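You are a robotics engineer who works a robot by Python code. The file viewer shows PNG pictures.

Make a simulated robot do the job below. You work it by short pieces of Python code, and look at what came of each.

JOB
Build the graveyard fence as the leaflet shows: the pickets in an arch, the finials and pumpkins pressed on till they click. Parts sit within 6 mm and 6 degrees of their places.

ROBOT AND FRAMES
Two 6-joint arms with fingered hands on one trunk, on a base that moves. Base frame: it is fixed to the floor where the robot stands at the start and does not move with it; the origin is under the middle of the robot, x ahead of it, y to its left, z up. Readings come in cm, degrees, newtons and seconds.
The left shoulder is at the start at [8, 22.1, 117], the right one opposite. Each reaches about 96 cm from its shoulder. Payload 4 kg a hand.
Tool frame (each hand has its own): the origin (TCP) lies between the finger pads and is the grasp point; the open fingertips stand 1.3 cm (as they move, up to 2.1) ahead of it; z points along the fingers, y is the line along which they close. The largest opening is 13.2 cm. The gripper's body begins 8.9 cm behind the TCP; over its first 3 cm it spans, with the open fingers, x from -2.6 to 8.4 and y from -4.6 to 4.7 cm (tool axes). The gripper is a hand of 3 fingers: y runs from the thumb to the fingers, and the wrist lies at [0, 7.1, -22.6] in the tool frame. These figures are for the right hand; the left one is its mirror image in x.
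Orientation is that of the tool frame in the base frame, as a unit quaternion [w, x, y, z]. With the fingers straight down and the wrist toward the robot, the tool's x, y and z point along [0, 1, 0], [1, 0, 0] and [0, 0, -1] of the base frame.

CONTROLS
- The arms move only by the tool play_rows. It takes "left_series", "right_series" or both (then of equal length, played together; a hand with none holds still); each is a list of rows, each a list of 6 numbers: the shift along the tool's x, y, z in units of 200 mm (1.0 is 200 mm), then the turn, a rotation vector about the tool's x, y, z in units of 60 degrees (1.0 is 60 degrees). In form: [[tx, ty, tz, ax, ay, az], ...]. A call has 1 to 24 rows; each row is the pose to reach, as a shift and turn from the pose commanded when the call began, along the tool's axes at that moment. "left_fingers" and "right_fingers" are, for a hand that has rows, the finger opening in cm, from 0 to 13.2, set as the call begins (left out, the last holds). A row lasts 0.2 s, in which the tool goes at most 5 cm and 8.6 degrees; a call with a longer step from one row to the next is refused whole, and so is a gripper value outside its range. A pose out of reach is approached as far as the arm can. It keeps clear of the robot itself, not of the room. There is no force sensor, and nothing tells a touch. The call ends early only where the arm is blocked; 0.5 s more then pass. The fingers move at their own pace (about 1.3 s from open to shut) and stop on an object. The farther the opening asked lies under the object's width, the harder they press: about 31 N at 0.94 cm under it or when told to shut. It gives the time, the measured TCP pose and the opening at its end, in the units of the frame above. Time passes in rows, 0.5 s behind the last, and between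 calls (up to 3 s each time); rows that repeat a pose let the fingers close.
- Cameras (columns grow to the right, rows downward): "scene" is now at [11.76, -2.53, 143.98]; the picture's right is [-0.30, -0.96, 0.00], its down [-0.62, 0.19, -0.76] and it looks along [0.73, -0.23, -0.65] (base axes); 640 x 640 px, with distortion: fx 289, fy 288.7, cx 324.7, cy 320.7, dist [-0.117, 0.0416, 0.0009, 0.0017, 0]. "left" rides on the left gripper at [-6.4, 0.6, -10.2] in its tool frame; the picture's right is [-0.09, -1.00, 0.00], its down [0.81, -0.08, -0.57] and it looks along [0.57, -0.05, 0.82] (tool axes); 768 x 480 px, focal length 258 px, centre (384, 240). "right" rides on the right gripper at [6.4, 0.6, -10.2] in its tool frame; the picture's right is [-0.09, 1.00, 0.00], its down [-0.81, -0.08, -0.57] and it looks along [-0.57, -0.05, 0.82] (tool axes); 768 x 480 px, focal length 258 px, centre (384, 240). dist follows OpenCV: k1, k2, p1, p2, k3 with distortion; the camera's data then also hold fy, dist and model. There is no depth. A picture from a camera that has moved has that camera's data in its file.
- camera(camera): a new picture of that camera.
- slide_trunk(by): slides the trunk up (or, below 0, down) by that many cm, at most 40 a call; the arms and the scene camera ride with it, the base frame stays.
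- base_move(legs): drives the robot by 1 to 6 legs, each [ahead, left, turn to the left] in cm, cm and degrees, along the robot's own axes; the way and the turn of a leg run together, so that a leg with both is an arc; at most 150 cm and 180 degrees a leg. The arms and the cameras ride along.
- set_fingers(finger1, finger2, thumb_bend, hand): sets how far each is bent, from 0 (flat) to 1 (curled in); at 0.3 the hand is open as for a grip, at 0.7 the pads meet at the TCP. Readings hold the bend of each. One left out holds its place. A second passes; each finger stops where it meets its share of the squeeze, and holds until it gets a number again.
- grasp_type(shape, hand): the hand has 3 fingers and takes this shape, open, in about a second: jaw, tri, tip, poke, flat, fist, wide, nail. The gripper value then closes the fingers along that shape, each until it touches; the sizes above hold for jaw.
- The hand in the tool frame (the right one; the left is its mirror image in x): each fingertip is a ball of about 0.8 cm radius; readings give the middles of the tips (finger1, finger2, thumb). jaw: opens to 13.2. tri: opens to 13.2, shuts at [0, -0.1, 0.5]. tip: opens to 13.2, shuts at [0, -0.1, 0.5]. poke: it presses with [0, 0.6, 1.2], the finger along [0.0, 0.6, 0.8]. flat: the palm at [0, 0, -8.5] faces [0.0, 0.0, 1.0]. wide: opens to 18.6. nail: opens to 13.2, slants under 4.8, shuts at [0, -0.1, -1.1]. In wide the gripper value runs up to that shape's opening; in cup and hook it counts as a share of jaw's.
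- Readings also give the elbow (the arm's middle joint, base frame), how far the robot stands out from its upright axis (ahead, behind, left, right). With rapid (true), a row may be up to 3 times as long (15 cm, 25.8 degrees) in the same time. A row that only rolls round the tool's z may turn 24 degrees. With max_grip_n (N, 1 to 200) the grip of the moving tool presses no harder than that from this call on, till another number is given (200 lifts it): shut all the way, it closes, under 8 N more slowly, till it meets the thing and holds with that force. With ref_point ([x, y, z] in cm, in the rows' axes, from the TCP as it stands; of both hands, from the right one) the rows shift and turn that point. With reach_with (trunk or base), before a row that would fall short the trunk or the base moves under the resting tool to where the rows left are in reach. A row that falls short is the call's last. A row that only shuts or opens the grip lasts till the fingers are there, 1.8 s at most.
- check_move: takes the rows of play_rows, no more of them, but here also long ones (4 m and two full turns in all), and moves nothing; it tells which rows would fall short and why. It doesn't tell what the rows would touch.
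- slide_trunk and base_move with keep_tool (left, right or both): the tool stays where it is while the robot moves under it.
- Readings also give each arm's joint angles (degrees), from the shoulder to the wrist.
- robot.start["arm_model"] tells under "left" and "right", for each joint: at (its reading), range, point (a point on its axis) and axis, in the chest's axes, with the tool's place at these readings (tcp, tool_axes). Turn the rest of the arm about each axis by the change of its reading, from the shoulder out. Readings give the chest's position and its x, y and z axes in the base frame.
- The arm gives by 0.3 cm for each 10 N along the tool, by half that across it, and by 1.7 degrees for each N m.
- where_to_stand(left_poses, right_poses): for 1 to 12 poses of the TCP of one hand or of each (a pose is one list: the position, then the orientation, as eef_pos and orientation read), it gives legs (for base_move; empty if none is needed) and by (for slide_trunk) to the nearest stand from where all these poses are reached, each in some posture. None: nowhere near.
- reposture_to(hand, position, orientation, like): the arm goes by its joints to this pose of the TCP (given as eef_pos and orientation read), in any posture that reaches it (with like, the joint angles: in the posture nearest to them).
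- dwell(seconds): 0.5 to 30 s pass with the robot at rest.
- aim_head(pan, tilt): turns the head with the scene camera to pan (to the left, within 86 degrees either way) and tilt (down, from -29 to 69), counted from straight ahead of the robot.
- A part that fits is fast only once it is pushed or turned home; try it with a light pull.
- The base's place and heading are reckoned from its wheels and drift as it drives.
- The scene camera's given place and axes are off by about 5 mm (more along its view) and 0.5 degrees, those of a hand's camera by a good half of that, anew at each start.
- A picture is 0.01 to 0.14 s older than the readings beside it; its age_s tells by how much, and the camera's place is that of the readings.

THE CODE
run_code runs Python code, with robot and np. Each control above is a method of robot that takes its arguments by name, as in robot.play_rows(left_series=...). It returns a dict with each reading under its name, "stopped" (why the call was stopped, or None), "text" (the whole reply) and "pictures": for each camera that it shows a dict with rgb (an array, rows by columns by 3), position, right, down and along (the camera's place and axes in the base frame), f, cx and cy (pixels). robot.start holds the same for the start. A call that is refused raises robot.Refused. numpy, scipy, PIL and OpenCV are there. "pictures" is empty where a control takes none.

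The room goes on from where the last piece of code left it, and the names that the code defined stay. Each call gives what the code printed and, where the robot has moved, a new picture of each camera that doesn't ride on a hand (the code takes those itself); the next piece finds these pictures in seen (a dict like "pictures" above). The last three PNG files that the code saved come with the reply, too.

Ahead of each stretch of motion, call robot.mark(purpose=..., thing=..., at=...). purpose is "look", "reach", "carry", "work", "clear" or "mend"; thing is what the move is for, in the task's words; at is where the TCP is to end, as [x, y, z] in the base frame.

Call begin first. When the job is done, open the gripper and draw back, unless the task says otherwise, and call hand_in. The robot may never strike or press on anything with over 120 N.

Request:
begin()

```text
The code runs in /workdir/runs/start0.
t: 0.0
left_eef_pos: [57.38, 40.09, 61.17]
left_orientation: [0.104, 0.685, 0.685, 0.224]
left_opening: 13.17
left_shape: jaw
left_bend: [0.3, 0.3, 0.3]
left_fingertips: [[-1.22, 7.37, 0.55], [1.25, 7.36, 0.51], [-0.04, -7.44, 0.4]]
left_joint angles: [17.2, 14.6, 0.0, 86.2, -13.0, -110.4, -17.3]
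left_elbow: [20.45, 25.74, 81.69]
right_eef_pos: [26.73, -21.06, 121.7]
right_orientation: [0.0, 0.707, 0.707, 0.0]
right_opening: 13.18
right_shape: jaw
right_bend: [0.3, 0.3, 0.3]
right_fingertips: [[1.14, 7.39, 0.47], [-1.16, 7.42, 0.49], [0.05, -7.53, 0.41]]
right_joint angles: [-2.0, 76.7, 0.0, 130.2, -1.4, 113.4, 0.9]
right_elbow: [44.94, -20.76, 112.09]
trunk travel left (down, up): [-42.2, 41.8]
robot x, y, heading: [0.1, 0.26, 0.0]
stands out: [65.4, 29.0, 42.4, 29.4]
chest position: [0.33, 0.1, 116.88]
chest axes: [[1.0, 0.0, -0.0028], [0.0, 1.0, -0.0004], [0.0028, 0.0004, 1.0]]
head pan, tilt: [-17.2, 40.4]
at 0 s; pictures: scene
```

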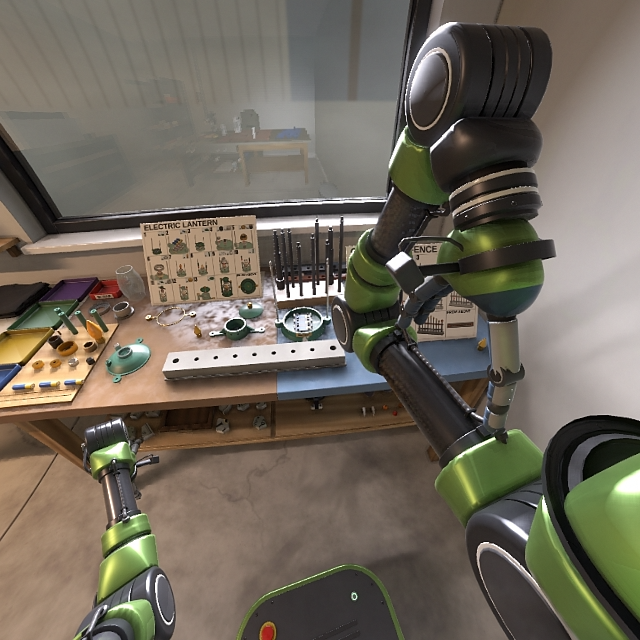

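```python
from PIL import Image
import cv2
print(robot.start.keys())
for k,v in robot.start.items():
    if k not in('pictures','text'): print(k,v)
p=robot.start['pictures']['scene']
print({k:v for k,v in p.items() if k!='rgb'})
def save(im,name,box=None,s=1):
    im=Image.fromarray(im)
    if box: im=im.crop(box)
    if s!=1: im=im.resize((int(im.width*s),int(im.height*s)),Image.LANCZOS)
    im.save(name)
save(p['rgb'],'a.png',(130,190,500,420),3.5)
r=robot.camera(camera='right'); pr=r['pictures']['right']; print({k:v for k,v in pr.items() if k!='rgb'}); save(pr['rgb'],'b.png')
r=robot.camera(camera='left'); pl=r['pictures']['left']; save(pl['rgb'],'c.png')
```

```text
dict_keys(['stopped', 'text', 't', 'left_eef_pos', 'left_orientation', 'left_opening', 'left_shape', 'left_bend', 'left_fingertips', 'left_joint angles', 'left_elbow', 'right_eef_pos', 'right_orientation', 'right_opening', 'right_shape', 'right_bend', 'right_fingertips', 'right_joint angles', 'right_elbow', 'trunk travel left (down, up)', 'robot x, y, heading', 'stands out', 'chest position', 'chest axes', 'head pan, tilt', 'pictures', 'arm_model'])
stopped None
t 0.0
left_eef_pos [57.38, 40.09, 61.17]
left_orientation [0.104, 0.685, 0.685, 0.224]
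left_opening 13.17
left_shape jaw
left_bend [0.3, 0.3, 0.3]
left_fingertips [[-1.22, 7.37, 0.55], [1.25, 7.36, 0.51], [-0.04, -7.44, 0.4]]
left_joint angles [17.2, 14.6, 0.0, 86.2, -13.0, -110.4, -17.3]
left_elbow [20.45, 25.74, 81.69]
right_eef_pos [26.73, -21.06, 121.7]
right_orientation [0.0, 0.707, 0.707, 0.0]
right_opening 13.18
right_shape jaw
right_bend [0.3, 0.3, 0.3]
right_fingertips [[1.14, 7.39, 0.47], [-1.16, 7.42, 0.49], [0.05, -7.53, 0.41]]
right_joint angles [-2.0, 76.7, 0.0, 130.2, -1.4, 113.4, 0.9]
right_elbow [44.94, -20.76, 112.09]
trunk travel left (down, up) [-42.2, 41.8]
robot x, y, heading [0.1, 0.26, 0.0]
stands out [65.4, 29.0, 42.4, 29.4]
chest position [0.33, 0.1, 116.88]
chest axes [[1.0, 0.0, -0.0028], [0.0, 1.0, -0.0004], [0.0028, 0.0004, 1.0]]
head pan, tilt [-17.2, 40.4]
arm_model {'left': {'at': [17.18, 14.57, 0.0, 86.18, -13.04, -110.38, -17.34], 'range': [[-107.0, 107.0], [-66.0, 124.0], [0.0, 0.0], [2.0, 147.0], [-164.0, 164.0], [-115.0, 115.0], [-172.0, 172.0]], 'point': [[7.65, 22.04, 10.4], [7.67, 22.04, 0.04], [10.41, 22.88, -10.84], [20.3, 25.92, -35.26], [31.25, 29.31, -36.91], [53.07, 36.06, -32.51], [51.5, 37.12, -39.25]], 'axis': [[-0.0028, -0.0004, 1.0], [0.2954, -0.9554, 0.0005], [0.0, 0.0, 0.0], [0.2954, -0.9554, 0.0005], [-0.9381, -0.2902, -0.1893], [0.3286, -0.9182, -0.221], [0.2239, -0.1516, 0.9627]], 'slides': [False, False, False, False, False, False, False], 'tcp': [57.02, 40.05, -55.48], 'tool_axes': [[-0.0402, 0.9855, 0.1646], [0.8899, -0.0396, 0.4545], [0.4544, 0.1647, -0.8754]]}, 'right': {'at': [-1.97, 76.73, 0.0, 130.15, -1.42, 113.37, 0.94], 'range': [[-107.0, 107.0], [-66.0, 124.0], [0.0, 0.0], [2.0, 147.0], [-164.0, 164.0], [-115.0, 115.0], [-172.0, 172.0]], 'point': [[7.65, -22.13, 10.39], [7.68, -22.13, 0.03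], [18.63, -21.75, -2.52], [45.04, -20.84, -4.78], [43.44, -20.9, 6.69], [32.87, -21.27, 27.4], [28.41, -21.26, 22.01]], 'axis': [[0.0028, 0.0004, -1.0], [0.0343, -0.9994, -0.0003], [0.0, 0.0, 0.0], [0.0343, -0.9994, -0.0003], [-0.4544, -0.0158, 0.8907], [0.0123, -0.9999, -0.0115], [-0.6375, 0.001, -0.7705]], 'slides': [False, False, False, False, False, False, False], 'tcp': [25.96, -21.24, 4.79], 'tool_axes': [[0.0003, 1.0, 0.0011], [1.0, -0.0003, 0.0069], [0.0069, 0.0011, -1.0]]}}
{'position': array([ 11.76,  -2.53, 143.98]), 'right': array([-0.2953, -0.9554,  0.0012]), 'down': array([-0.6216,  0.1912, -0.7596]), 'along': array([ 0.7255, -0.2251, -0.6504]), 'f': 289.0, 'cx': 324.7, 'cy': 320.7, 'fy': 288.7, 'dist': array([-0.117 ,  0.0416,  0.0009,  0.0017,  0.    ]), 'model': 'radial', 'age_s': 0.093}
{'position': array([ 27.21, -14.77, 131.75]), 'right': array([ 9.957e-01, -9.290e-02,  7.000e-04]), 'down': array([-0.0765, -0.815 ,  0.5743]), 'along': array([-0.0528, -0.5719, -0.8186]), 'f': 258.1, 'cx': 384.0, 'cy': 240.0, 'age_s': 0.083}
at 0 s; pictures: a.png, b.png, c.png
```

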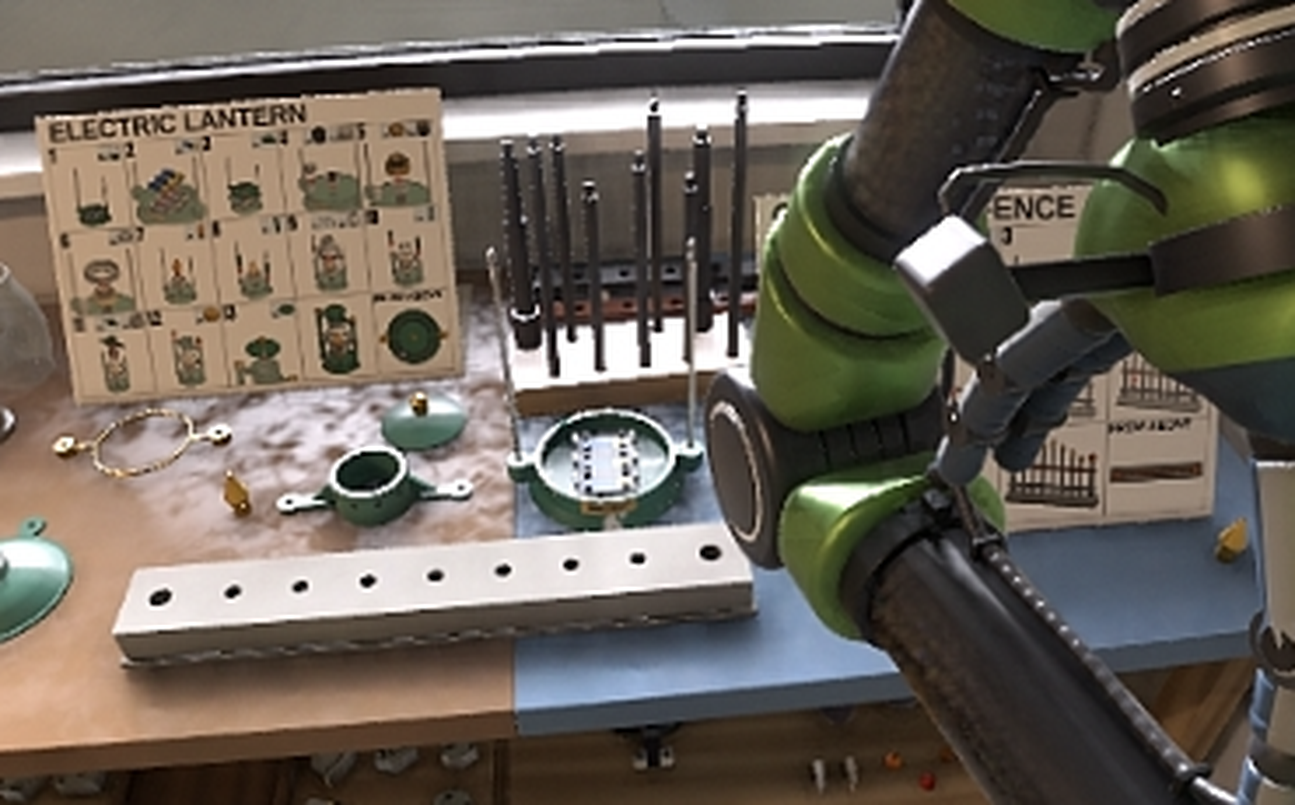

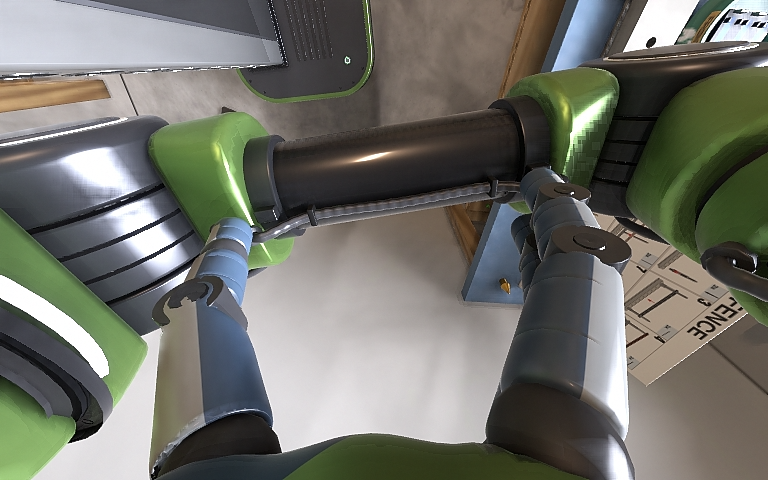

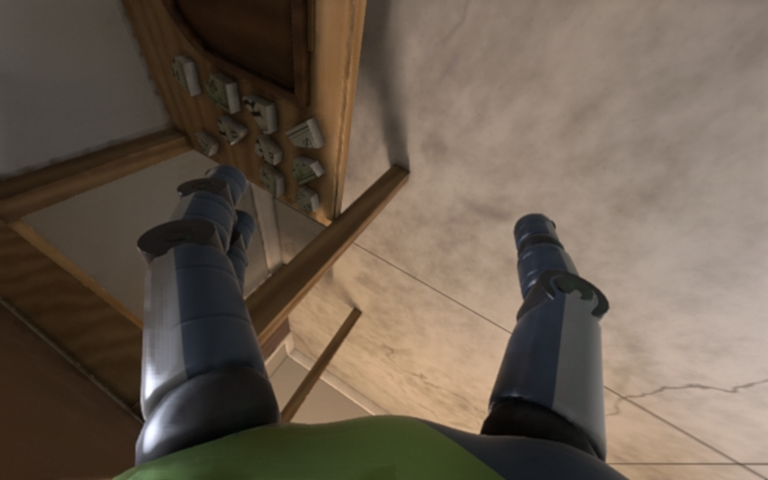

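```python
from scipy.spatial.transform import Rotation as Rot
from scipy.optimize import least_squares
np.set_printoptions(precision=2,suppress=True,linewidth=150)
def Kof(p): return np.array([[p['f'],0,p['cx']],[0,p.get('fy',p['f']),p['cy']],[0,0,1.]])
def Rof(p):
    M=np.array([p['right'],p['down'],p['along']],float).T
    u,s,vt=np.linalg.svd(M); return u@vt
def ray(p,uv):
    uv=np.array(uv,float).reshape(-1,1,2)
    d=np.array(p.get('dist',np.zeros(5)),float)
    n=cv2.undistortPointsIter(uv,Kof(p),d,None,None,(3,50,1e-9)).reshape(-1,2)
    v=np.c_[n,np.ones(len(n))]@Rof(p).T
    v/=np.linalg.norm(v,axis=1,keepdims=True)
    return v if len(v)>1 else v[0]
def proj(p,X):
    X=np.array(X,float).reshape(-1,3)
    c=(X-np.array(p['position']))@Rof(p)
    uv,_=cv2.projectPoints(c,np.zeros(3),np.zeros(3),Kof(p),np.array(p.get('dist',np.zeros(5)),float))
    uv=uv.reshape(-1,2)
    return uv if len(uv)>1 else uv[0]
def onz(p,uv,z):
    d=ray(p,uv); o=np.array(p['position'])
    if d.ndim==1: return o+d*(z-o[2])/d[2]
    return o+d*((z-o[2])/d[:,2])[:,None]
def tri(obs):
    A=np.zeros((3,3));b=np.zeros(3)
    for p,uv in obs:
        d=ray(p,uv);M=np.eye(3)-np.outer(d,d);A+=M;b+=M@np.array(p['position'])
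    X=np.linalg.solve(A,b)
    return X,[proj(p,X)-np.array(uv) for p,uv in obs]
p0=robot.start['pictures']['scene']
for name,uv in dict(front1=(100,412),front2=(277,400),corner=(490,372),base_l=(176,361),base_r=(333,348),finial=(482,346),rack=(300,300),floorleg=(86,468)).items():
    print(name,[onz(p0,uv,z) for z in (65,75,85)])
print(tri([(p0,(482,346)),(pr,(505,287))]))
print(tri([(p0,(333,348)),(pr,(652,42))]))
save(pr['rgb'],'b.png',(440,0,768,400),3)
save(p0['rgb'],'a.png',(390,220,520,400),6)
```

```text
front1 [array([77.96, 53.07, 65.  ]), array([69.57, 46.03, 75.  ]), array([61.19, 38.99, 85.  ])]
front2 [array([66.95, -3.65, 65.  ]), array([59.96, -3.51, 75.  ]), array([52.98, -3.36, 85.  ])]
corner [array([ 55.37, -78.2 ,  65.  ]), array([ 49.85, -68.62,  75.  ]), array([ 44.33, -59.04,  85.  ])]
base_l [array([94.14, 29.82, 65.  ]), array([83.71, 25.73, 75.  ]), array([73.28, 21.63, 85.  ])]
base_r [array([ 83.74, -28.17,  65.  ]), array([ 74.62, -24.92,  75.  ]), array([ 65.51, -21.67,  85.  ])]
finial [array([ 67.15, -84.37,  65.  ]), array([ 60.13, -74.  ,  75.  ]), array([ 53.12, -63.64,  85.  ])]
rack [array([117.19, -23.34,  65.  ]), array([103.84, -20.7 ,  75.  ]), array([ 90.49, -18.07,  85.  ])]
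floorleg [array([59.42, 52.08, 65.  ]), array([53.39, 45.16, 75.  ]), array([47.35, 38.25, 85.  ])]
(array([ 52.4 , -62.73,  86.42]), [array([ 0.9 , -1.05]), array([-0.54, -1.57])])
(array([ 50.3 , -15.91, 102.72]), [array([-1.55, -3.2 ]), array([-11.29,   3.15])])
at 0 s; pictures: b.png, a.png
```

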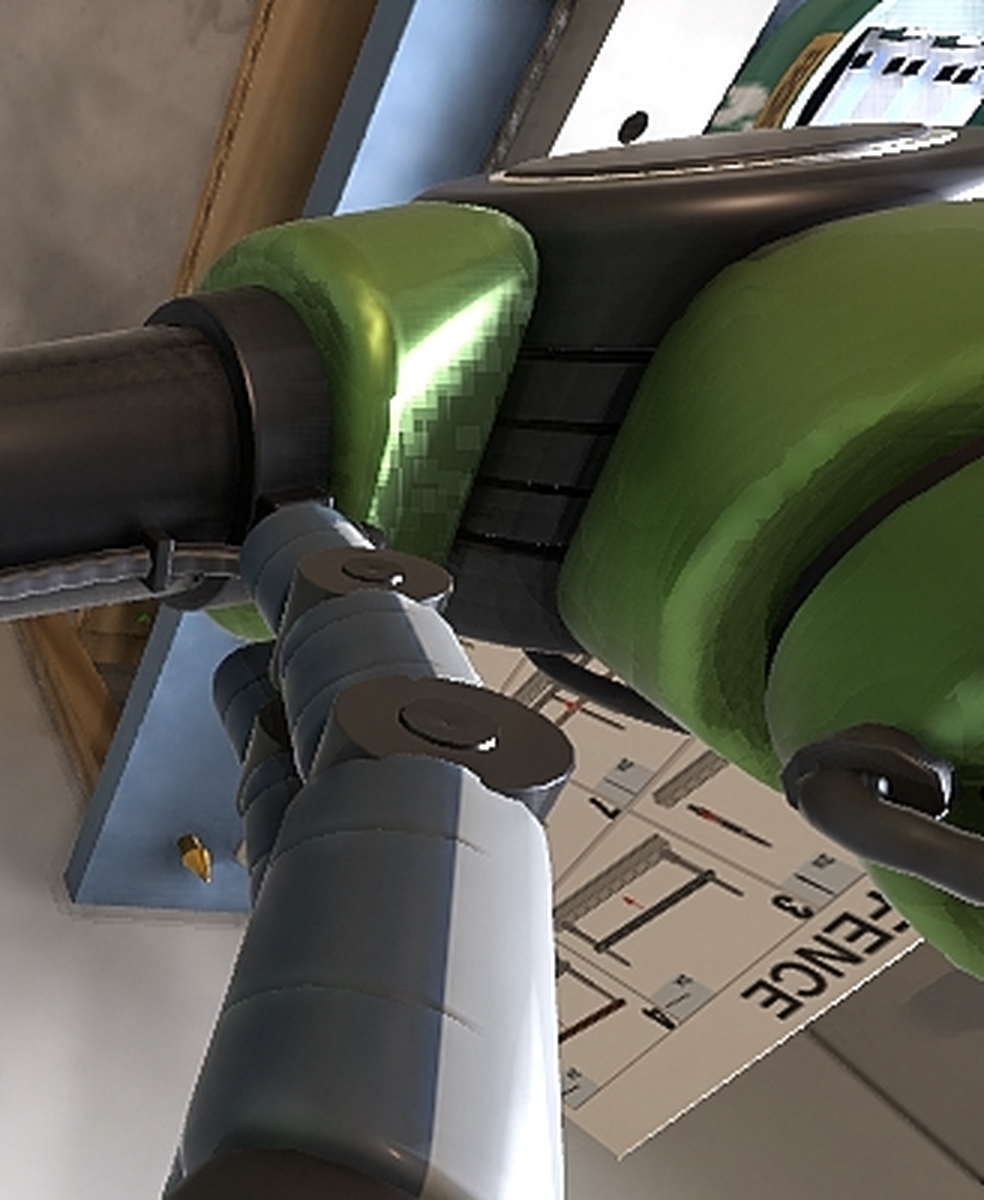

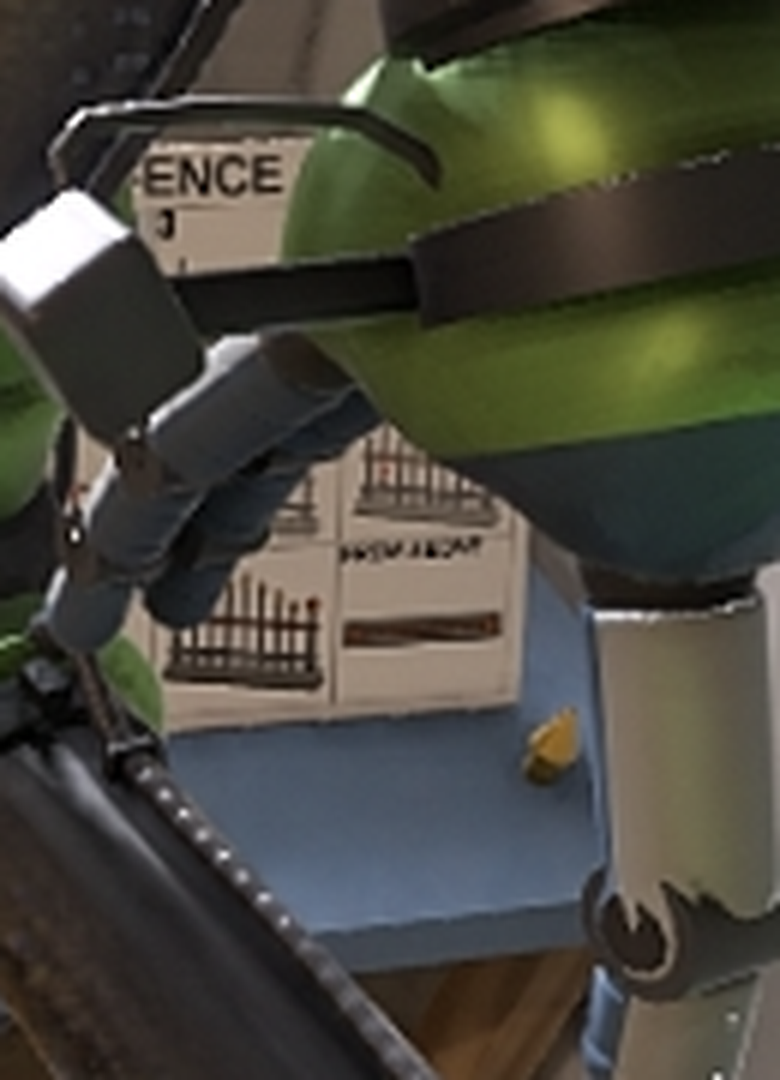

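```python
AM=robot.start['arm_model']
def q2R(q): return Rot.from_quat([q[1],q[2],q[3],q[0]]).as_matrix()
def R2q(R):
    q=Rot.from_matrix(R).as_quat(); q=np.array([q[3],q[0],q[1],q[2]]); return q if q[0]>=0 else -q
S=dict(robot.start)
def upd(r):
    global S
    for k,v in r.items():
        if k not in('pictures','text'): S[k]=v
    return r
def chest(S_=None):
    s=S_ or S
    C=np.array(s['chest axes']).T; u,_,vt=np.linalg.svd(C)
    return np.array(s['chest position'],float),u@vt
JI=[0,1,3,4,5,6]
def fk_chest(hand,q):
    m=AM[hand]; R=np.eye(3); t=np.zeros(3); pts=[]
    for i in range(7):
        P=np.array(m['point'][i]); pts.append(R@P+t)
        if i==2: continue
        a=np.array(m['axis'][i]); a/=np.linalg.norm(a)
        Ri=Rot.from_rotvec(a*np.radians(q[i]-m['at'][i])).as_matrix()
        t=R@(P-Ri@P)+t; R=R@Ri
    T=np.array(m['tool_axes']).T; u,_,vt=np.linalg.svd(T); T=u@vt
    return R@np.array(m['tcp'])+t,R@T,np.array(pts)
def fk(hand,q,ch=None):
    c,C=ch or chest(); p,R,pts=fk_chest(hand,q)
    return C@p+c,C@R,pts@C.T+c
def ik(hand,p,R,q0,ch=None):
    m=AM[hand]; lo=np.array([m['range'][i][0] for i in JI]); hi=np.array([m['range'][i][1] for i in JI])
    ch=ch or chest()
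    def full(x):
        q=np.zeros(7); q[JI]=x; return q
    def f(x):
        pp,RR,_=fk(hand,full(x),ch)
        return np.r_[pp-p,30*Rot.from_matrix(RR@R.T).as_rotvec()]
    x0=np.clip(np.array(q0,float)[JI],lo+.01,hi-.01)
    s=least_squares(f,x0,bounds=(lo,hi),max_nfev=60)
    return full(s.x),np.linalg.norm(s.fun)
def ik_all(hand,p,R,ch=None,n=14):
    rng=np.random.default_rng(0); m=AM[hand]; out=[]
    for k in range(n):
        q0=np.array([rng.uniform(a*.8,b*.8) for a,b in m['range']])
        q,e=ik(hand,np.array(p,float),R,q0,ch)
        if e<0.1 and not any(np.abs(q-o).max()<2 for o in out): out.append(q)
    return out
for h in('left','right'):
    p,R,pts=fk(h,S[h+'_joint angles']); print(h,p,S[h+'_eef_pos'],R2q(R)); print(pts)
for h in('left','right'):
    p,R,pts=fk_chest(h,np.zeros(7)); print(h,'zero',p,R,pts,sep='\n')
def Rzy(z,y):
    z=np.array(z,float);z/=np.linalg.norm(z);y=np.array(y,float);y-=z*(y@z);y/=np.linalg.norm(y)
    return np.c_[np.cross(y,z),y,z]
for nm,R in dict(down_yfwd=Rzy([0,0,-1],[1,0,0]),down_yback=Rzy([0,0,-1],[-1,0,0]),down_yl=Rzy([0,0,-1],[0,1,0]),down_yr=Rzy([0,0,-1],[0,-1,0]),fwd_yl=Rzy([1,0,0],[0,1,0]),fwd_yr=Rzy([1,0,0],[0,-1,0]),f45_yl=Rzy([1,0,-1],[0,1,0]),f45_yr=Rzy([1,0,-1],[0,-1,0])).items():
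    print(nm)
    for q in ik_all('right',[65,-15,105],R): print('   ',q,fk('right',q)[2][3])
```

```text
left [57.22 40.14 61.26] [57.38, 40.09, 61.17] [0.11 0.68 0.69 0.23]
[[  8.01  22.14 127.25]
 [  8.    22.14 116.89]
 [ 10.71  22.98 106.  ]
 [ 20.55  26.02  81.56]
 [ 31.49  29.41  79.89]
 [ 53.32  36.17  84.24]
 [ 51.73  37.22  77.51]]
right [ 26.31 -21.13 121.58] [26.73, -21.06, 121.7] [0.   0.71 0.71 0.  ]
[[  8.01 -22.03 127.26]
 [  8.01 -22.03 116.9 ]
 [ 18.95 -21.65 114.31]
 [ 45.35 -20.72 111.96]
 [ 43.78 -20.78 123.44]
 [ 33.26 -21.15 144.17]
 [ 28.79 -21.14 138.79]]
left
zero
[ 17.02  22.07 -93.47]
[[-0.    0.76  0.64]
 [ 1.   -0.    0.  ]
 [ 0.    0.64 -0.76]]
[[  7.65  22.04  10.4 ]
 [  7.67  22.04   0.04]
 [  7.71  22.05 -11.21]
 [ 11.58  22.05 -37.45]
 [  7.82  22.06 -48.4 ]
 [  7.88  22.07 -71.66]
 [  7.9   22.07 -78.66]]
right
zero
[ 17.04 -22.09 -93.47]
[[ 0.    0.76  0.64]
 [ 1.   -0.    0.  ]
 [ 0.    0.64 -0.76]]
[[  7.65 -22.13  10.39]
 [  7.68 -22.13   0.03]
 [  7.71 -22.12 -11.22]
 [ 11.58 -22.11 -37.46]
 [  7.82 -22.11 -48.41]
 [  7.89 -22.1  -71.67]
 [  7.91 -22.09 -78.66]]
down_yfwd
down_yback
down_yl
down_yr
fwd_yl
    [-22.25  13.25   0.   126.68 -68.07 -72.56 -53.33] [ 19.38 -17.37  81.27]
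    [-22.27  13.25   0.   126.68 111.91  72.57 126.67] [ 19.38 -17.37  81.27]
fwd_yr
    [   0.07    9.87    0.    131.61 -132.93   61.54 -117.12] [ 18.17 -22.04  80.6 ]
    [  0.06   9.87   0.   131.6   47.06 -61.52  62.87] [ 18.18 -22.04  80.6 ]
f45_yl
    [ -18.95   40.12    0.    117.88  -58.28 -112.85 -100.45] [ 33.61 -13.24  90.67]
    [-18.96  40.12   0.   117.88 121.71 112.87  79.55] [ 33.61 -13.23  90.67]
f45_yr
    [   0.05   38.42    0.    122.49   43.05 -109.56  107.33] [ 34.28 -22.05  89.87]
    [   0.06   38.42    0.    122.5  -136.94  109.58  -72.66] [ 34.28 -22.05  89.87]
at 0 s; pictures: none, as the robot has not moved
```

```python
for uv in [(418,341),(477,337),(151,305),(263,297),(165,380),(346,364),(278,309),(197,337)]:
    print(uv,onz(p0,uv,85))
# FENCE's last E and '3'
print(tri([(p0,(434,249)),(pr,(695,333))]))
print(tri([(p0,(414,257)),(pr,(704,302))]))
for z in (100,105,110,115): print(z,onz(p0,(346,246),z),onz(p0,(143,223),z),onz(p0,(257,215),z),onz(p0,(342,216),z))
def Rhs(az,pitch=0,hand='right',roll=0):
    # handshake: fingers toward azimuth az, pitched down by pitch, camera on top
    a,b=np.radians(az),np.radians(pitch)
    z=np.array([np.cos(a)*np.cos(b),np.sin(a)*np.cos(b),-np.sin(b)])
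    y=np.array([np.sin(a),-np.cos(a),0])*(1 if hand=='right' else -1)
    return Rzy(z,y)@Rot.from_euler('z',roll,degrees=True).as_matrix()
Rt=Rhs(-20,0); pt=np.array([54,-42,112.])
sol=ik_all('right',pt,Rt); print(sol)
q0=np.array(S['right_joint angles'])
for q1 in sol:
    print(q1)
    for s in np.linspace(0,1,7):
        p,R,pts=fk('right',q0+(q1-q0)*s); print('  ',p,R[:,2],pts[3],pts[5])
```

```text
(418, 341) [ 60.77 -46.37  85.  ]
(477, 337) [ 56.77 -64.78  85.  ]
(151, 305) [103.63  32.82  85.  ]
(263, 297) [96.09 -6.08 85.  ]
(165, 380) [67.09 24.03 85.  ]
(346, 364) [ 58.84 -23.12  85.  ]
(278, 309) [87.79 -9.94 85.  ]
(197, 337) [81.67 16.05 85.  ]
(array([ 74.23, -55.27, 106.48]), [array([1.27, 1.06]), array([ 4.48, -0.  ])])
(array([ 64.22, -41.97, 110.75]), [array([2.65, 1.94]), array([ 9.96, -0.99])])
100 [ 96.01 -36.19 100.  ] [144.96  37.44 100.  ] [135.52 -10.63 100.  ] [123.04 -44.52 100.  ]
105 [ 86.43 -32.36 105.  ] [129.82  32.89 105.  ] [121.45  -9.71 105.  ] [110.39 -39.74 105.  ]
110 [ 76.86 -28.53 110.  ] [114.68  28.35 110.  ] [107.38  -8.79 110.  ] [ 97.73 -34.97 110.  ]
115 [ 67.28 -24.71 115.  ] [ 99.53  23.81 115.  ] [ 93.31  -7.87 115.  ] [ 85.08 -30.2  115.  ]
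[array([  40.19,   14.7 ,    0.  ,  143.73, -118.05,   79.48, -108.92]), array([ 40.18,  14.71,   0.  , 143.72,  61.94, -79.46,  71.07])]
[  40.19   14.7     0.    143.73 -118.05   79.48 -108.92]
   [ 26.31 -21.13 121.58] [ 0.  0. -1.] [ 45.35 -20.72 111.96] [ 33.26 -21.15 144.17]
   [ 26.83 -14.65 119.66] [-0.12  0.38 -0.92] [ 43.75 -25.17 105.34] [ 36.32 -24.52 138.93]
   [ 32.36 -10.   119.64] [ 0.03  0.71 -0.7 ] [ 40.5  -28.97  99.09] [ 37.9  -28.41 133.4 ]
   [ 41.42 -10.39 119.82] [ 0.39  0.8  -0.46] [ 35.88 -31.67  93.42] [ 37.94 -32.39 127.76]
   [ 50.38 -17.16 118.74] [ 0.77  0.58 -0.25] [ 30.28 -32.95  88.52] [ 36.56 -36.02 122.2 ]
   [ 55.3  -28.87 115.94] [ 0.98  0.14 -0.1 ] [ 24.17 -32.59  84.53] [ 33.94 -38.96 116.9 ]
   [ 54. -42. 112.] [ 0.94 -0.34  0.  ] [ 18.08 -30.54  81.59] [ 30.38 -40.92 112.  ]
[ 40.18  14.71   0.   143.72  61.94 -79.46  71.07]
   [ 26.31 -21.13 121.58] [ 0.  0. -1.] [ 45.35 -20.72 111.96] [ 33.26 -21.15 144.17]
   [ 16.55 -28.4  126.58] [-0.63 -0.22 -0.74] [ 43.75 -25.17 105.34] [ 36.32 -24.52 138.93]
   [ 15.54 -34.8  137.67] [-0.92 -0.39 -0.09] [ 40.5  -28.97  99.09] [ 37.9  -28.42 133.4 ]
   [ 25.02 -39.94 146.06] [-0.66 -0.5   0.56] [ 35.88 -31.67  93.42] [ 37.95 -32.39 127.76]
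   [ 39.98 -43.51 144.37] [-0.02 -0.55  0.84] [ 30.28 -32.94  88.52] [ 36.56 -36.03 122.2 ]
   [ 51.87 -44.46 131.29] [ 0.63 -0.51  0.59] [ 24.18 -32.58  84.53] [ 33.94 -38.97 116.9 ]
   [ 54. -42. 112.] [ 0.94 -0.34  0.  ] [ 18.09 -30.53  81.59] [ 30.38 -40.93 112.  ]
at 0 s; pictures: none, as the robot has not moved
```

```python
from scipy.spatial.transform import Slerp
from scipy.interpolate import PchipInterpolator
def meas(h): return np.array(S[h+'_eef_pos'],float),q2R(S[h+'_orientation'])
CMD={h:meas(h) for h in('left','right')}
def rows_of(base,poses):
    p0_,R0=base
    return [list(map(float,np.r_[R0.T@(p-p0_)/20,np.degrees(Rot.from_matrix(R0.T@R).as_rotvec())/60])) for p,R in poses]
def path(start,wps,v=4.2,w=7.8,blend=0,n=None,ease=True):
    # wps: list of (p,R); flowing path through them; v cm and w degrees a row at most
    P=[np.array(start[0],float)]+[np.array(a,float) for a,b in wps]; Rs=[start[1]]+[b for a,b in wps]
    d=[max(np.linalg.norm(P[i+1]-P[i])/v,np.degrees(Rot.from_matrix(Rs[i].T@Rs[i+1]).magnitude())/w,1e-3) for i in range(len(wps))]
    s=np.r_[0,np.cumsum(d)]
    sl=Slerp(s,Rot.from_matrix(Rs))
    if len(P)>2: f=PchipInterpolator(s,np.array(P))
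    else: f=lambda t: P[0]+(P[1]-P[0])*t/s[-1]
    N=n or max(1,int(np.ceil(s[-1]+(1.0 if ease and s[-1]>2 else 0))))
    while True:
        sp=np.ones(N)
        if ease and N>3: sp[0]=sp[-1]=.5
        t=np.clip(np.cumsum(sp)/sp.sum()*s[-1],0,s[-1])
        out=[(np.array(f(x)),sl(x).as_matrix()) for x in t]
        al=[start]+out
        if all(np.linalg.norm(al[i+1][0]-al[i][0])<4.95 and np.degrees(Rot.from_matrix(al[i][1].T@al[i+1][1]).magnitude())<8.5 for i in range(N)): return out
        N+=1
def sim(h,poses,q=None,ch=None,every=2,pr=True):
    q=np.array(q if q is not None else S[h+'_joint angles'],float); Q=[]
    for i,(p,R) in enumerate(poses):
        qn,e=ik(h,p,R,q,ch); dq=np.abs(qn-q).max(); q=qn; Q.append(q)
        if pr and(i%every==0 or i==len(poses)-1 or e>.2): print(i,p,q,'err %.2f dq %.0f'%(e,dq),'elbow',fk(h,q,ch)[2][3],'wrist',fk(h,q,ch)[2][5])
    return Q
def play(h,poses,fingers=None,**kw):
    r=None
    for i in range(0,len(poses),24):
        ch=poses[i:i+24]; a={h+'_series':rows_of(CMD[h],ch)}
        if fingers is not None and i==0: a[h+'_fingers']=fingers
        r=upd(robot.play_rows(**a,**kw)); CMD[h]=ch[-1]
        if r['stopped']:
            print('STOPPED',r['stopped']); print(r['text']); CMD[h]=meas(h); break
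    p,R=meas(h)
    print(h,'t',S['t'],'at',p,'dev',p-CMD[h][0],'rot dev',np.degrees(Rot.from_matrix(R@CMD[h][1].T).as_rotvec()),'open',S[h+'_opening'],'chest z',S['chest position'][2])
    return r
def check(h,poses):
    k=max(1,int(np.ceil(len(poses)/24))); ps=poses[::-1][::k][::-1]
    r=robot.check_move(**{h+'_series':rows_of(CMD[h],ps)}); print(r['text']); return r
PICS={}
def cam(c,key=None):
    p=robot.camera(camera=c)['pictures'][c]
    if key: PICS[key]=p
    return p
PICS['s0']=p0
tgt=(np.array([52.5,-44,106.]),Rhs(-10,0))
pp=path(CMD['right'],[(np.array([42,-22,117.]),Slerp([0,1],Rot.from_matrix([CMD['right'][1],tgt[1]]))(.5).as_matrix()),tgt])
print(len(pp)); sim('right',pp); check('right',pp)
```

```text
18
0 [ 27.76 -21.06 121.59] [  0.24  77.13   0.   129.77  -3.12 115.    -0.98] err 0.76 dq 2 elbow [ 45.41 -22.18 112.24] wrist [ 33.32 -22.13 144.45]
1 [ 29.78 -21.09 121.3 ] [  5.66  78.31   0.   131.65  -6.95 115.    -5.91] err 2.94 dq 5 elbow [ 45.32 -25.73 113.02] wrist [ 31.58 -24.36 144.53]
2 [ 31.74 -21.15 120.89] [ 11.84  78.65   0.   133.83 -11.66 115.   -12.05] err 4.66 dq 6 elbow [ 44.72 -29.72 113.24] wrist [ 29.87 -26.61 144.12]
3 [ 33.64 -21.23 120.4 ] [ 18.26  77.99   0.   136.18 -17.16 115.   -18.93] err 5.85 dq 7 elbow [ 43.59 -33.77 112.8 ] wrist [ 28.32 -28.73 143.22]
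4 [ 35.47 -21.33 119.83] [ 24.12  76.3    0.   138.59 -23.24 115.   -25.78] err 6.52 dq 7 elbow [ 42.08 -37.28 111.71] wrist [ 27.06 -30.55 141.92]
5 [ 37.22 -21.46 119.19] [ 28.9   73.72   0.   140.99 -29.69 115.   -32.07] err 6.78 dq 6 elbow [ 40.45 -39.93 110.02] wrist [ 26.13 -32.03 140.29]
6 [ 38.9  -21.62 118.5 ] [ 32.52  70.34   0.   143.35 -36.43 115.   -37.83] err 6.75 dq 7 elbow [ 38.86 -41.7  107.85] wrist [ 25.52 -33.19 138.41]
7 [ 40.49 -21.8  117.76] [ 35.1   66.22   0.   145.65 -43.53 115.   -43.31] err 6.52 dq 7 elbow [ 37.34 -42.64 105.25] wrist [ 25.19 -34.1  136.29]
8 [ 42. -22. 117.] [ 36.74  61.56   0.   147.   -50.98 115.   -49.19] err 6.14 dq 7 elbow [ 35.88 -42.83 102.37] wrist [ 25.44 -35.04 134.22]
9 [ 43.44 -22.61 116.15] [ 37.95  55.96   0.   147.   -58.92 115.   -56.76] err 5.74 dq 8 elbow [ 34.19 -42.44  99.05] wrist [ 26.42 -36.38 132.02]
10 [ 44.84 -23.95 115.15] [ 38.77  48.53   0.   147.   -68.24 115.   -66.82] err 5.05 dq 10 elbow [ 31.88 -41.19  94.91] wrist [ 27.58 -37.74 128.87]
11 [ 46.19 -25.93 114.02] [ 38.81  40.36   0.   147.   -78.82 115.   -78.4 ] err 3.61 dq 12 elbow [ 29.18 -39.06  90.78] wrist [ 28.7  -38.66 125.18]
12 [ 47.48 -28.45 112.78] [ 39.26  34.52   0.   147.   -87.5  115.   -87.22] err 1.58 dq 9 elbow [ 26.88 -37.45  88.15] wrist [ 29.11 -39.27 122.44]
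13 [ 48.71 -31.43 111.42] [ 42.04  27.56   0.   147.   -93.16 110.38 -96.17] err 0.86 dq 9 elbow [ 23.39 -35.9   85.41] wrist [ 28.6  -40.59 119.09]
14 [ 49.88 -34.75 109.97] [  44.81   20.01    0.    146.38  -97.4   103.28 -105.09] err 0.00 dq 9 elbow [ 19.64 -33.58  82.96] wrist [ 27.97 -41.84 115.31]
16 [ 52.01 -42.09 106.83] [  49.22   10.5     0.    137.9   -98.8    88.02 -121.68] err 0.00 dq 8 elbow [ 14.91 -30.02  80.72] wrist [ 28.72 -46.03 107.86]
17 [ 52.5 -44.  106. ] [  49.93    9.03    0.    135.22  -98.2    84.14 -125.32] err 0.00 dq 4 elbow [ 14.21 -29.4   80.46] wrist [ 29.05 -47.04 106.  ]
right hand would fall short: row 1, 2, 3, 4, 5, 6, 7, 8, 9, 10, 11, 12, 13, 14, 15, 16, 17, 18 (row 1: joint 5 at its end (1 is at the shoulder); short by 0.4 cm and 1.0 degrees; another posture of the arm reaches the last pose; with reach_with the robot looks for a place from which the rows are in reach)
right fingertips at the last pose, as now bent (base frame): [[51.5, -51.5, 107.2], [51.5, -51.5, 104.8], [54.0, -36.8, 106.0]]
at 0 s; pictures: scene
```

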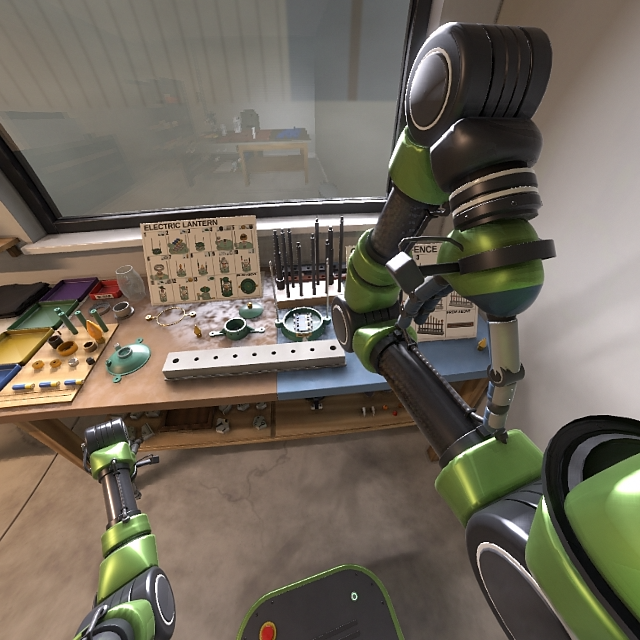

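```python
def resample(dense,start,v=4.2,w=7.8,ease=True):
    al=[start]+dense
    d=[max(np.linalg.norm(al[i+1][0]-al[i][0])/v,np.degrees(Rot.from_matrix(al[i][1].T@al[i+1][1]).magnitude())/w,1e-6) for i in range(len(dense))]
    s=np.r_[0,np.cumsum(d)]; N=max(1,int(np.ceil(s[-1]+(1 if ease and s[-1]>2 else 0))))
    sp=np.ones(N)
    if ease and N>3: sp[0]=sp[-1]=.5
    t=np.clip(np.cumsum(sp)/sp.sum()*s[-1],0,s[-1]); sl=Slerp(s,Rot.from_matrix([a[1] for a in al])); P=np.array([a[0] for a in al])
    return [(np.array([np.interp(x,s,P[:,k]) for k in range(3)]),sl(x).as_matrix()) for x in t]
def jdense(h,start,q0,tgt,q1,ch=None,n=60):
    a=fk(h,q0,ch);b=fk(h,q1,ch); out=[]
    ea=Rot.from_matrix(start[1]@a[1].T).as_rotvec(); eb=Rot.from_matrix(tgt[1]@b[1].T).as_rotvec()
    for s in np.linspace(0,1,n+1)[1:]:
        p,R,_=fk(h,q0+(q1-q0)*s,ch)
        out.append((p+(1-s)*(start[0]-a[0])+s*(tgt[0]-b[0]),Rot.from_rotvec((1-s)*ea+s*eb).as_matrix()@R))
    return out
q0=np.array(S['right_joint angles']); q1,e=ik('right',*tgt,[45,10,0,135,-100,84,-120]); print(q1,e)
pp=resample(jdense('right',CMD['right'],q0,tgt,q1),CMD['right'])
print(len(pp)); sim('right',pp); r=check('right',pp)
```

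```text
[  49.93    9.03    0.    135.22  -98.2    84.14 -125.32] 5.086017095699353e-11
23
0 [ 26.6  -20.31 121.26] [ -0.91  74.94   0.   129.52  -3.85 113.38  -2.02] err 0.00 dq 3 elbow [ 45.2  -21.43 110.82] wrist [ 34.48 -21.61 143.51]
2 [ 26.87 -17.22 120.05] [  3.98  68.6    0.   130.06 -13.13 110.48 -14.09] err 0.00 dq 6 elbow [ 44.22 -24.55 106.75] wrist [ 36.88 -24.04 140.36]
4 [ 28.58 -14.46 119.54] [  8.85  62.33   0.   130.61 -22.28 107.6  -26.02] err 0.00 dq 6 elbow [ 42.56 -27.41 102.84] wrist [ 38.64 -26.8  137.02]
6 [ 31.69 -12.59 119.42] [ 13.68  56.11   0.   131.17 -31.29 104.75 -37.77] err 0.00 dq 6 elbow [ 40.31 -29.89  99.14] wrist [ 39.75 -29.75 133.54]
8 [ 35.89 -12.08 119.34] [ 18.45  49.94   0.   131.73 -40.17 101.94 -49.34] err 0.00 dq 6 elbow [ 37.55 -31.88  95.67] wrist [ 40.2  -32.76 129.96]
10 [ 40.68 -13.25 119.01] [ 23.18  43.83   0.   132.28 -48.93  99.21 -60.76] err 0.00 dq 6 elbow [ 34.4  -33.33  92.47] wrist [ 40.   -35.72 126.34]
12 [ 45.43 -16.16 118.19] [ 27.86  37.76   0.   132.83 -57.6   96.52 -72.07] err 0.00 dq 6 elbow [ 30.96 -34.16  89.57] wrist [ 39.21 -38.52 122.69]
14 [ 49.55 -20.63 116.74] [ 32.51  31.71   0.   133.36 -66.2   93.87 -83.29] err 0.00 dq 6 elbow [ 27.35 -34.35  86.99] wrist [ 37.87 -41.05 119.06]
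16 [ 52.5  -26.31 114.63] [ 37.16  25.67   0.   133.88 -74.75  91.27 -94.47] err 0.00 dq 6 elbow [ 23.68 -33.9   84.74] wrist [ 36.03 -43.26 115.46]
18 [ 53.95 -32.72 111.9 ] [  41.79   19.63    0.    134.39  -83.28   88.68 -105.66] err 0.00 dq 6 elbow [ 20.07 -32.8   82.85] wrist [ 33.78 -45.05 111.94]
20 [ 53.74 -39.29 108.67] [  46.43   13.58    0.    134.87  -91.8    86.08 -116.88] err 0.00 dq 6 elbow [ 16.62 -31.08  81.34] wrist [ 31.18 -46.38 108.5 ]
22 [ 52.5 -44.  106. ] [  49.93    9.03    0.    135.22  -98.2    84.14 -125.32] err 0.00 dq 3 elbow [ 14.21 -29.4   80.46] wrist [ 29.05 -47.04 106.  ]
every row is in reach
right fingertips at the last pose, as now bent (base frame): [[51.5, -51.5, 107.2], [51.5, -51.5, 104.8], [54.0, -36.8, 106.0]]
at 0 s; pictures: scene
```

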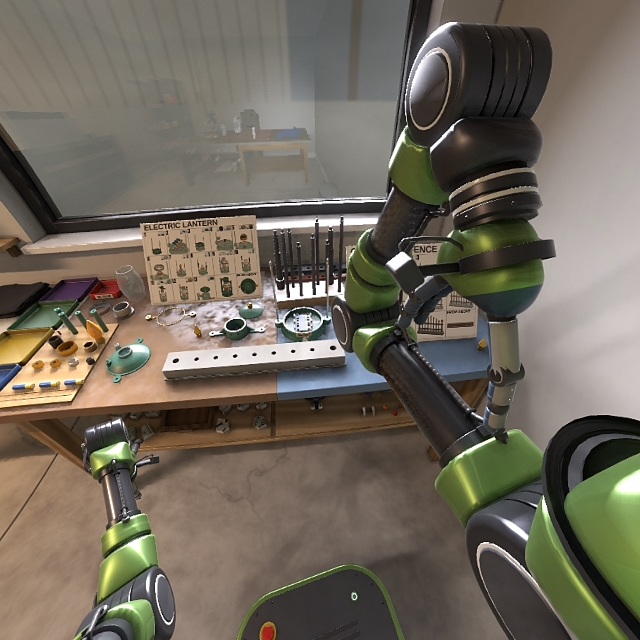

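```python
robot.mark(purpose='look',thing='leaflet',at=list(tgt[0]))
play('right',pp[:18]); a=cam('right','r1'); save(a['rgb'],'a.png',None,1.6)
play('right',pp[18:]); b=cam('right','r2'); save(b['rgb'],'b.png',None,1.6)
```

```text
right t 5.0 at [ 53.27 -29.54 113.46] dev [-0.16 -0.08  0.12] rot dev [ 0.19 -0.21  0.1 ] open 13.18 chest z 116.92
right t 6.4 at [ 52.29 -44.07 106.09] dev [-0.21 -0.07  0.09] rot dev [ 0.26  0.14 -0.15] open 13.18 chest z 116.92
at 6 s; pictures: scene, a.png, b.png
```

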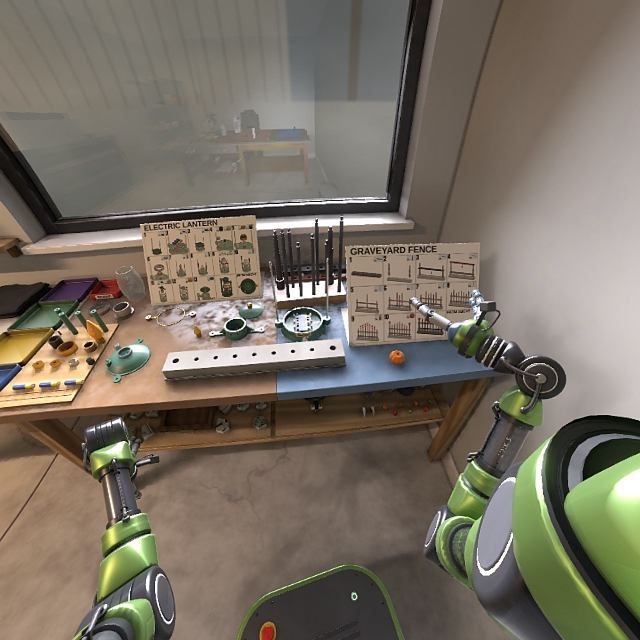

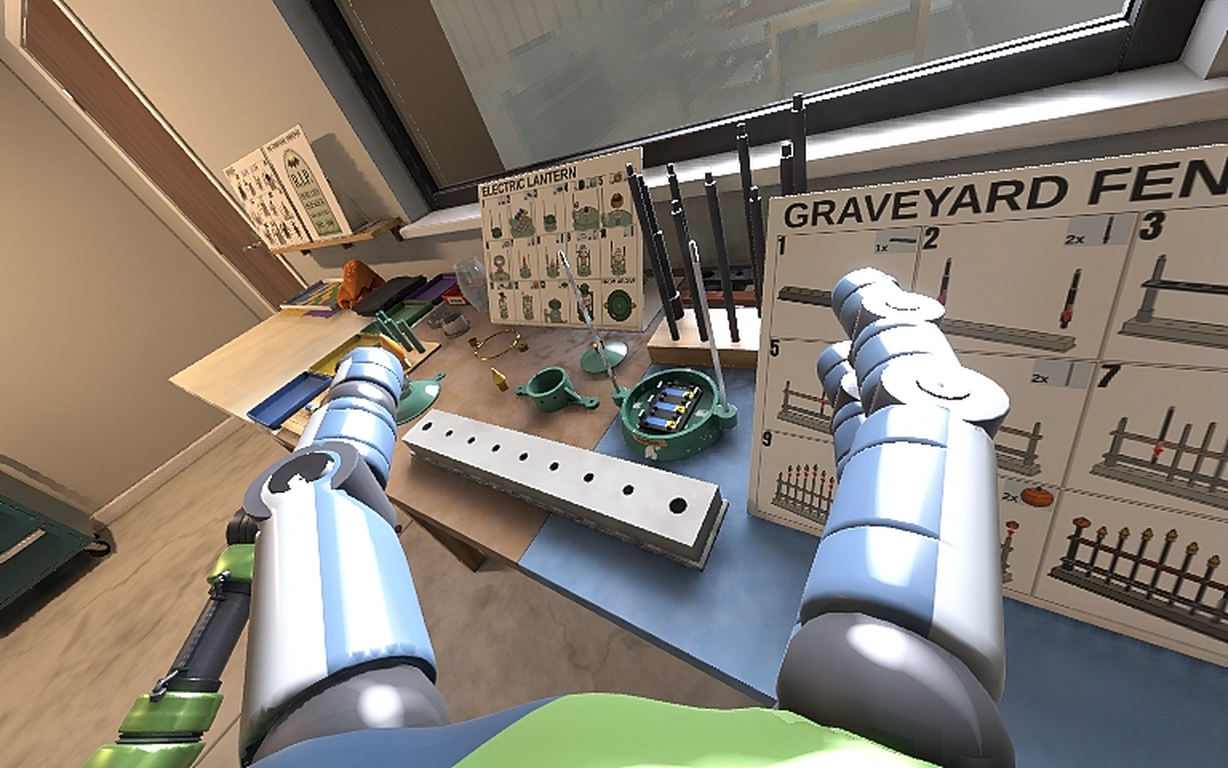

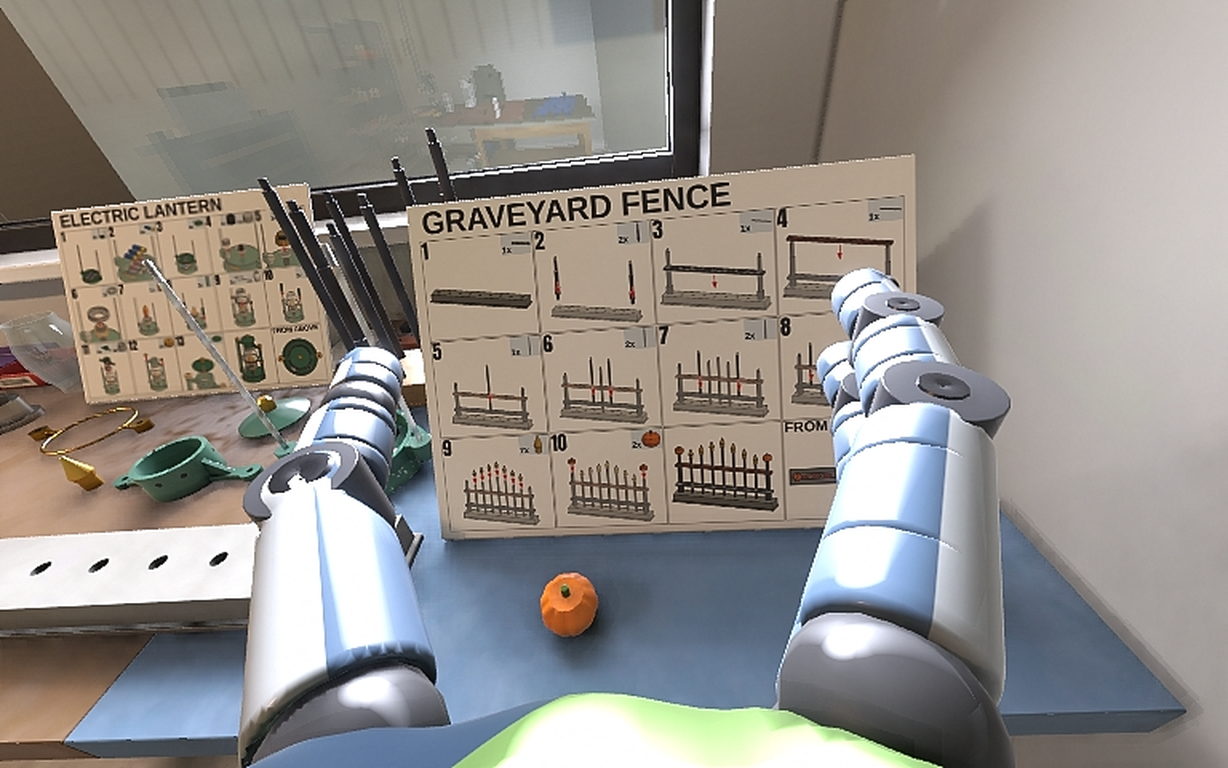

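```python
PICS['s1']=seen['scene']
save(PICS['r2']['rgb'],'a.png',(250,90,580,345),4.5)
save(PICS['r1']['rgb'],'b.png',(380,50,768,420),3.5)
save(PICS['s1']['rgb'],'c.png',(240,200,500,440),5)
```

```text
at 6 s; pictures: a.png, b.png, c.png
```

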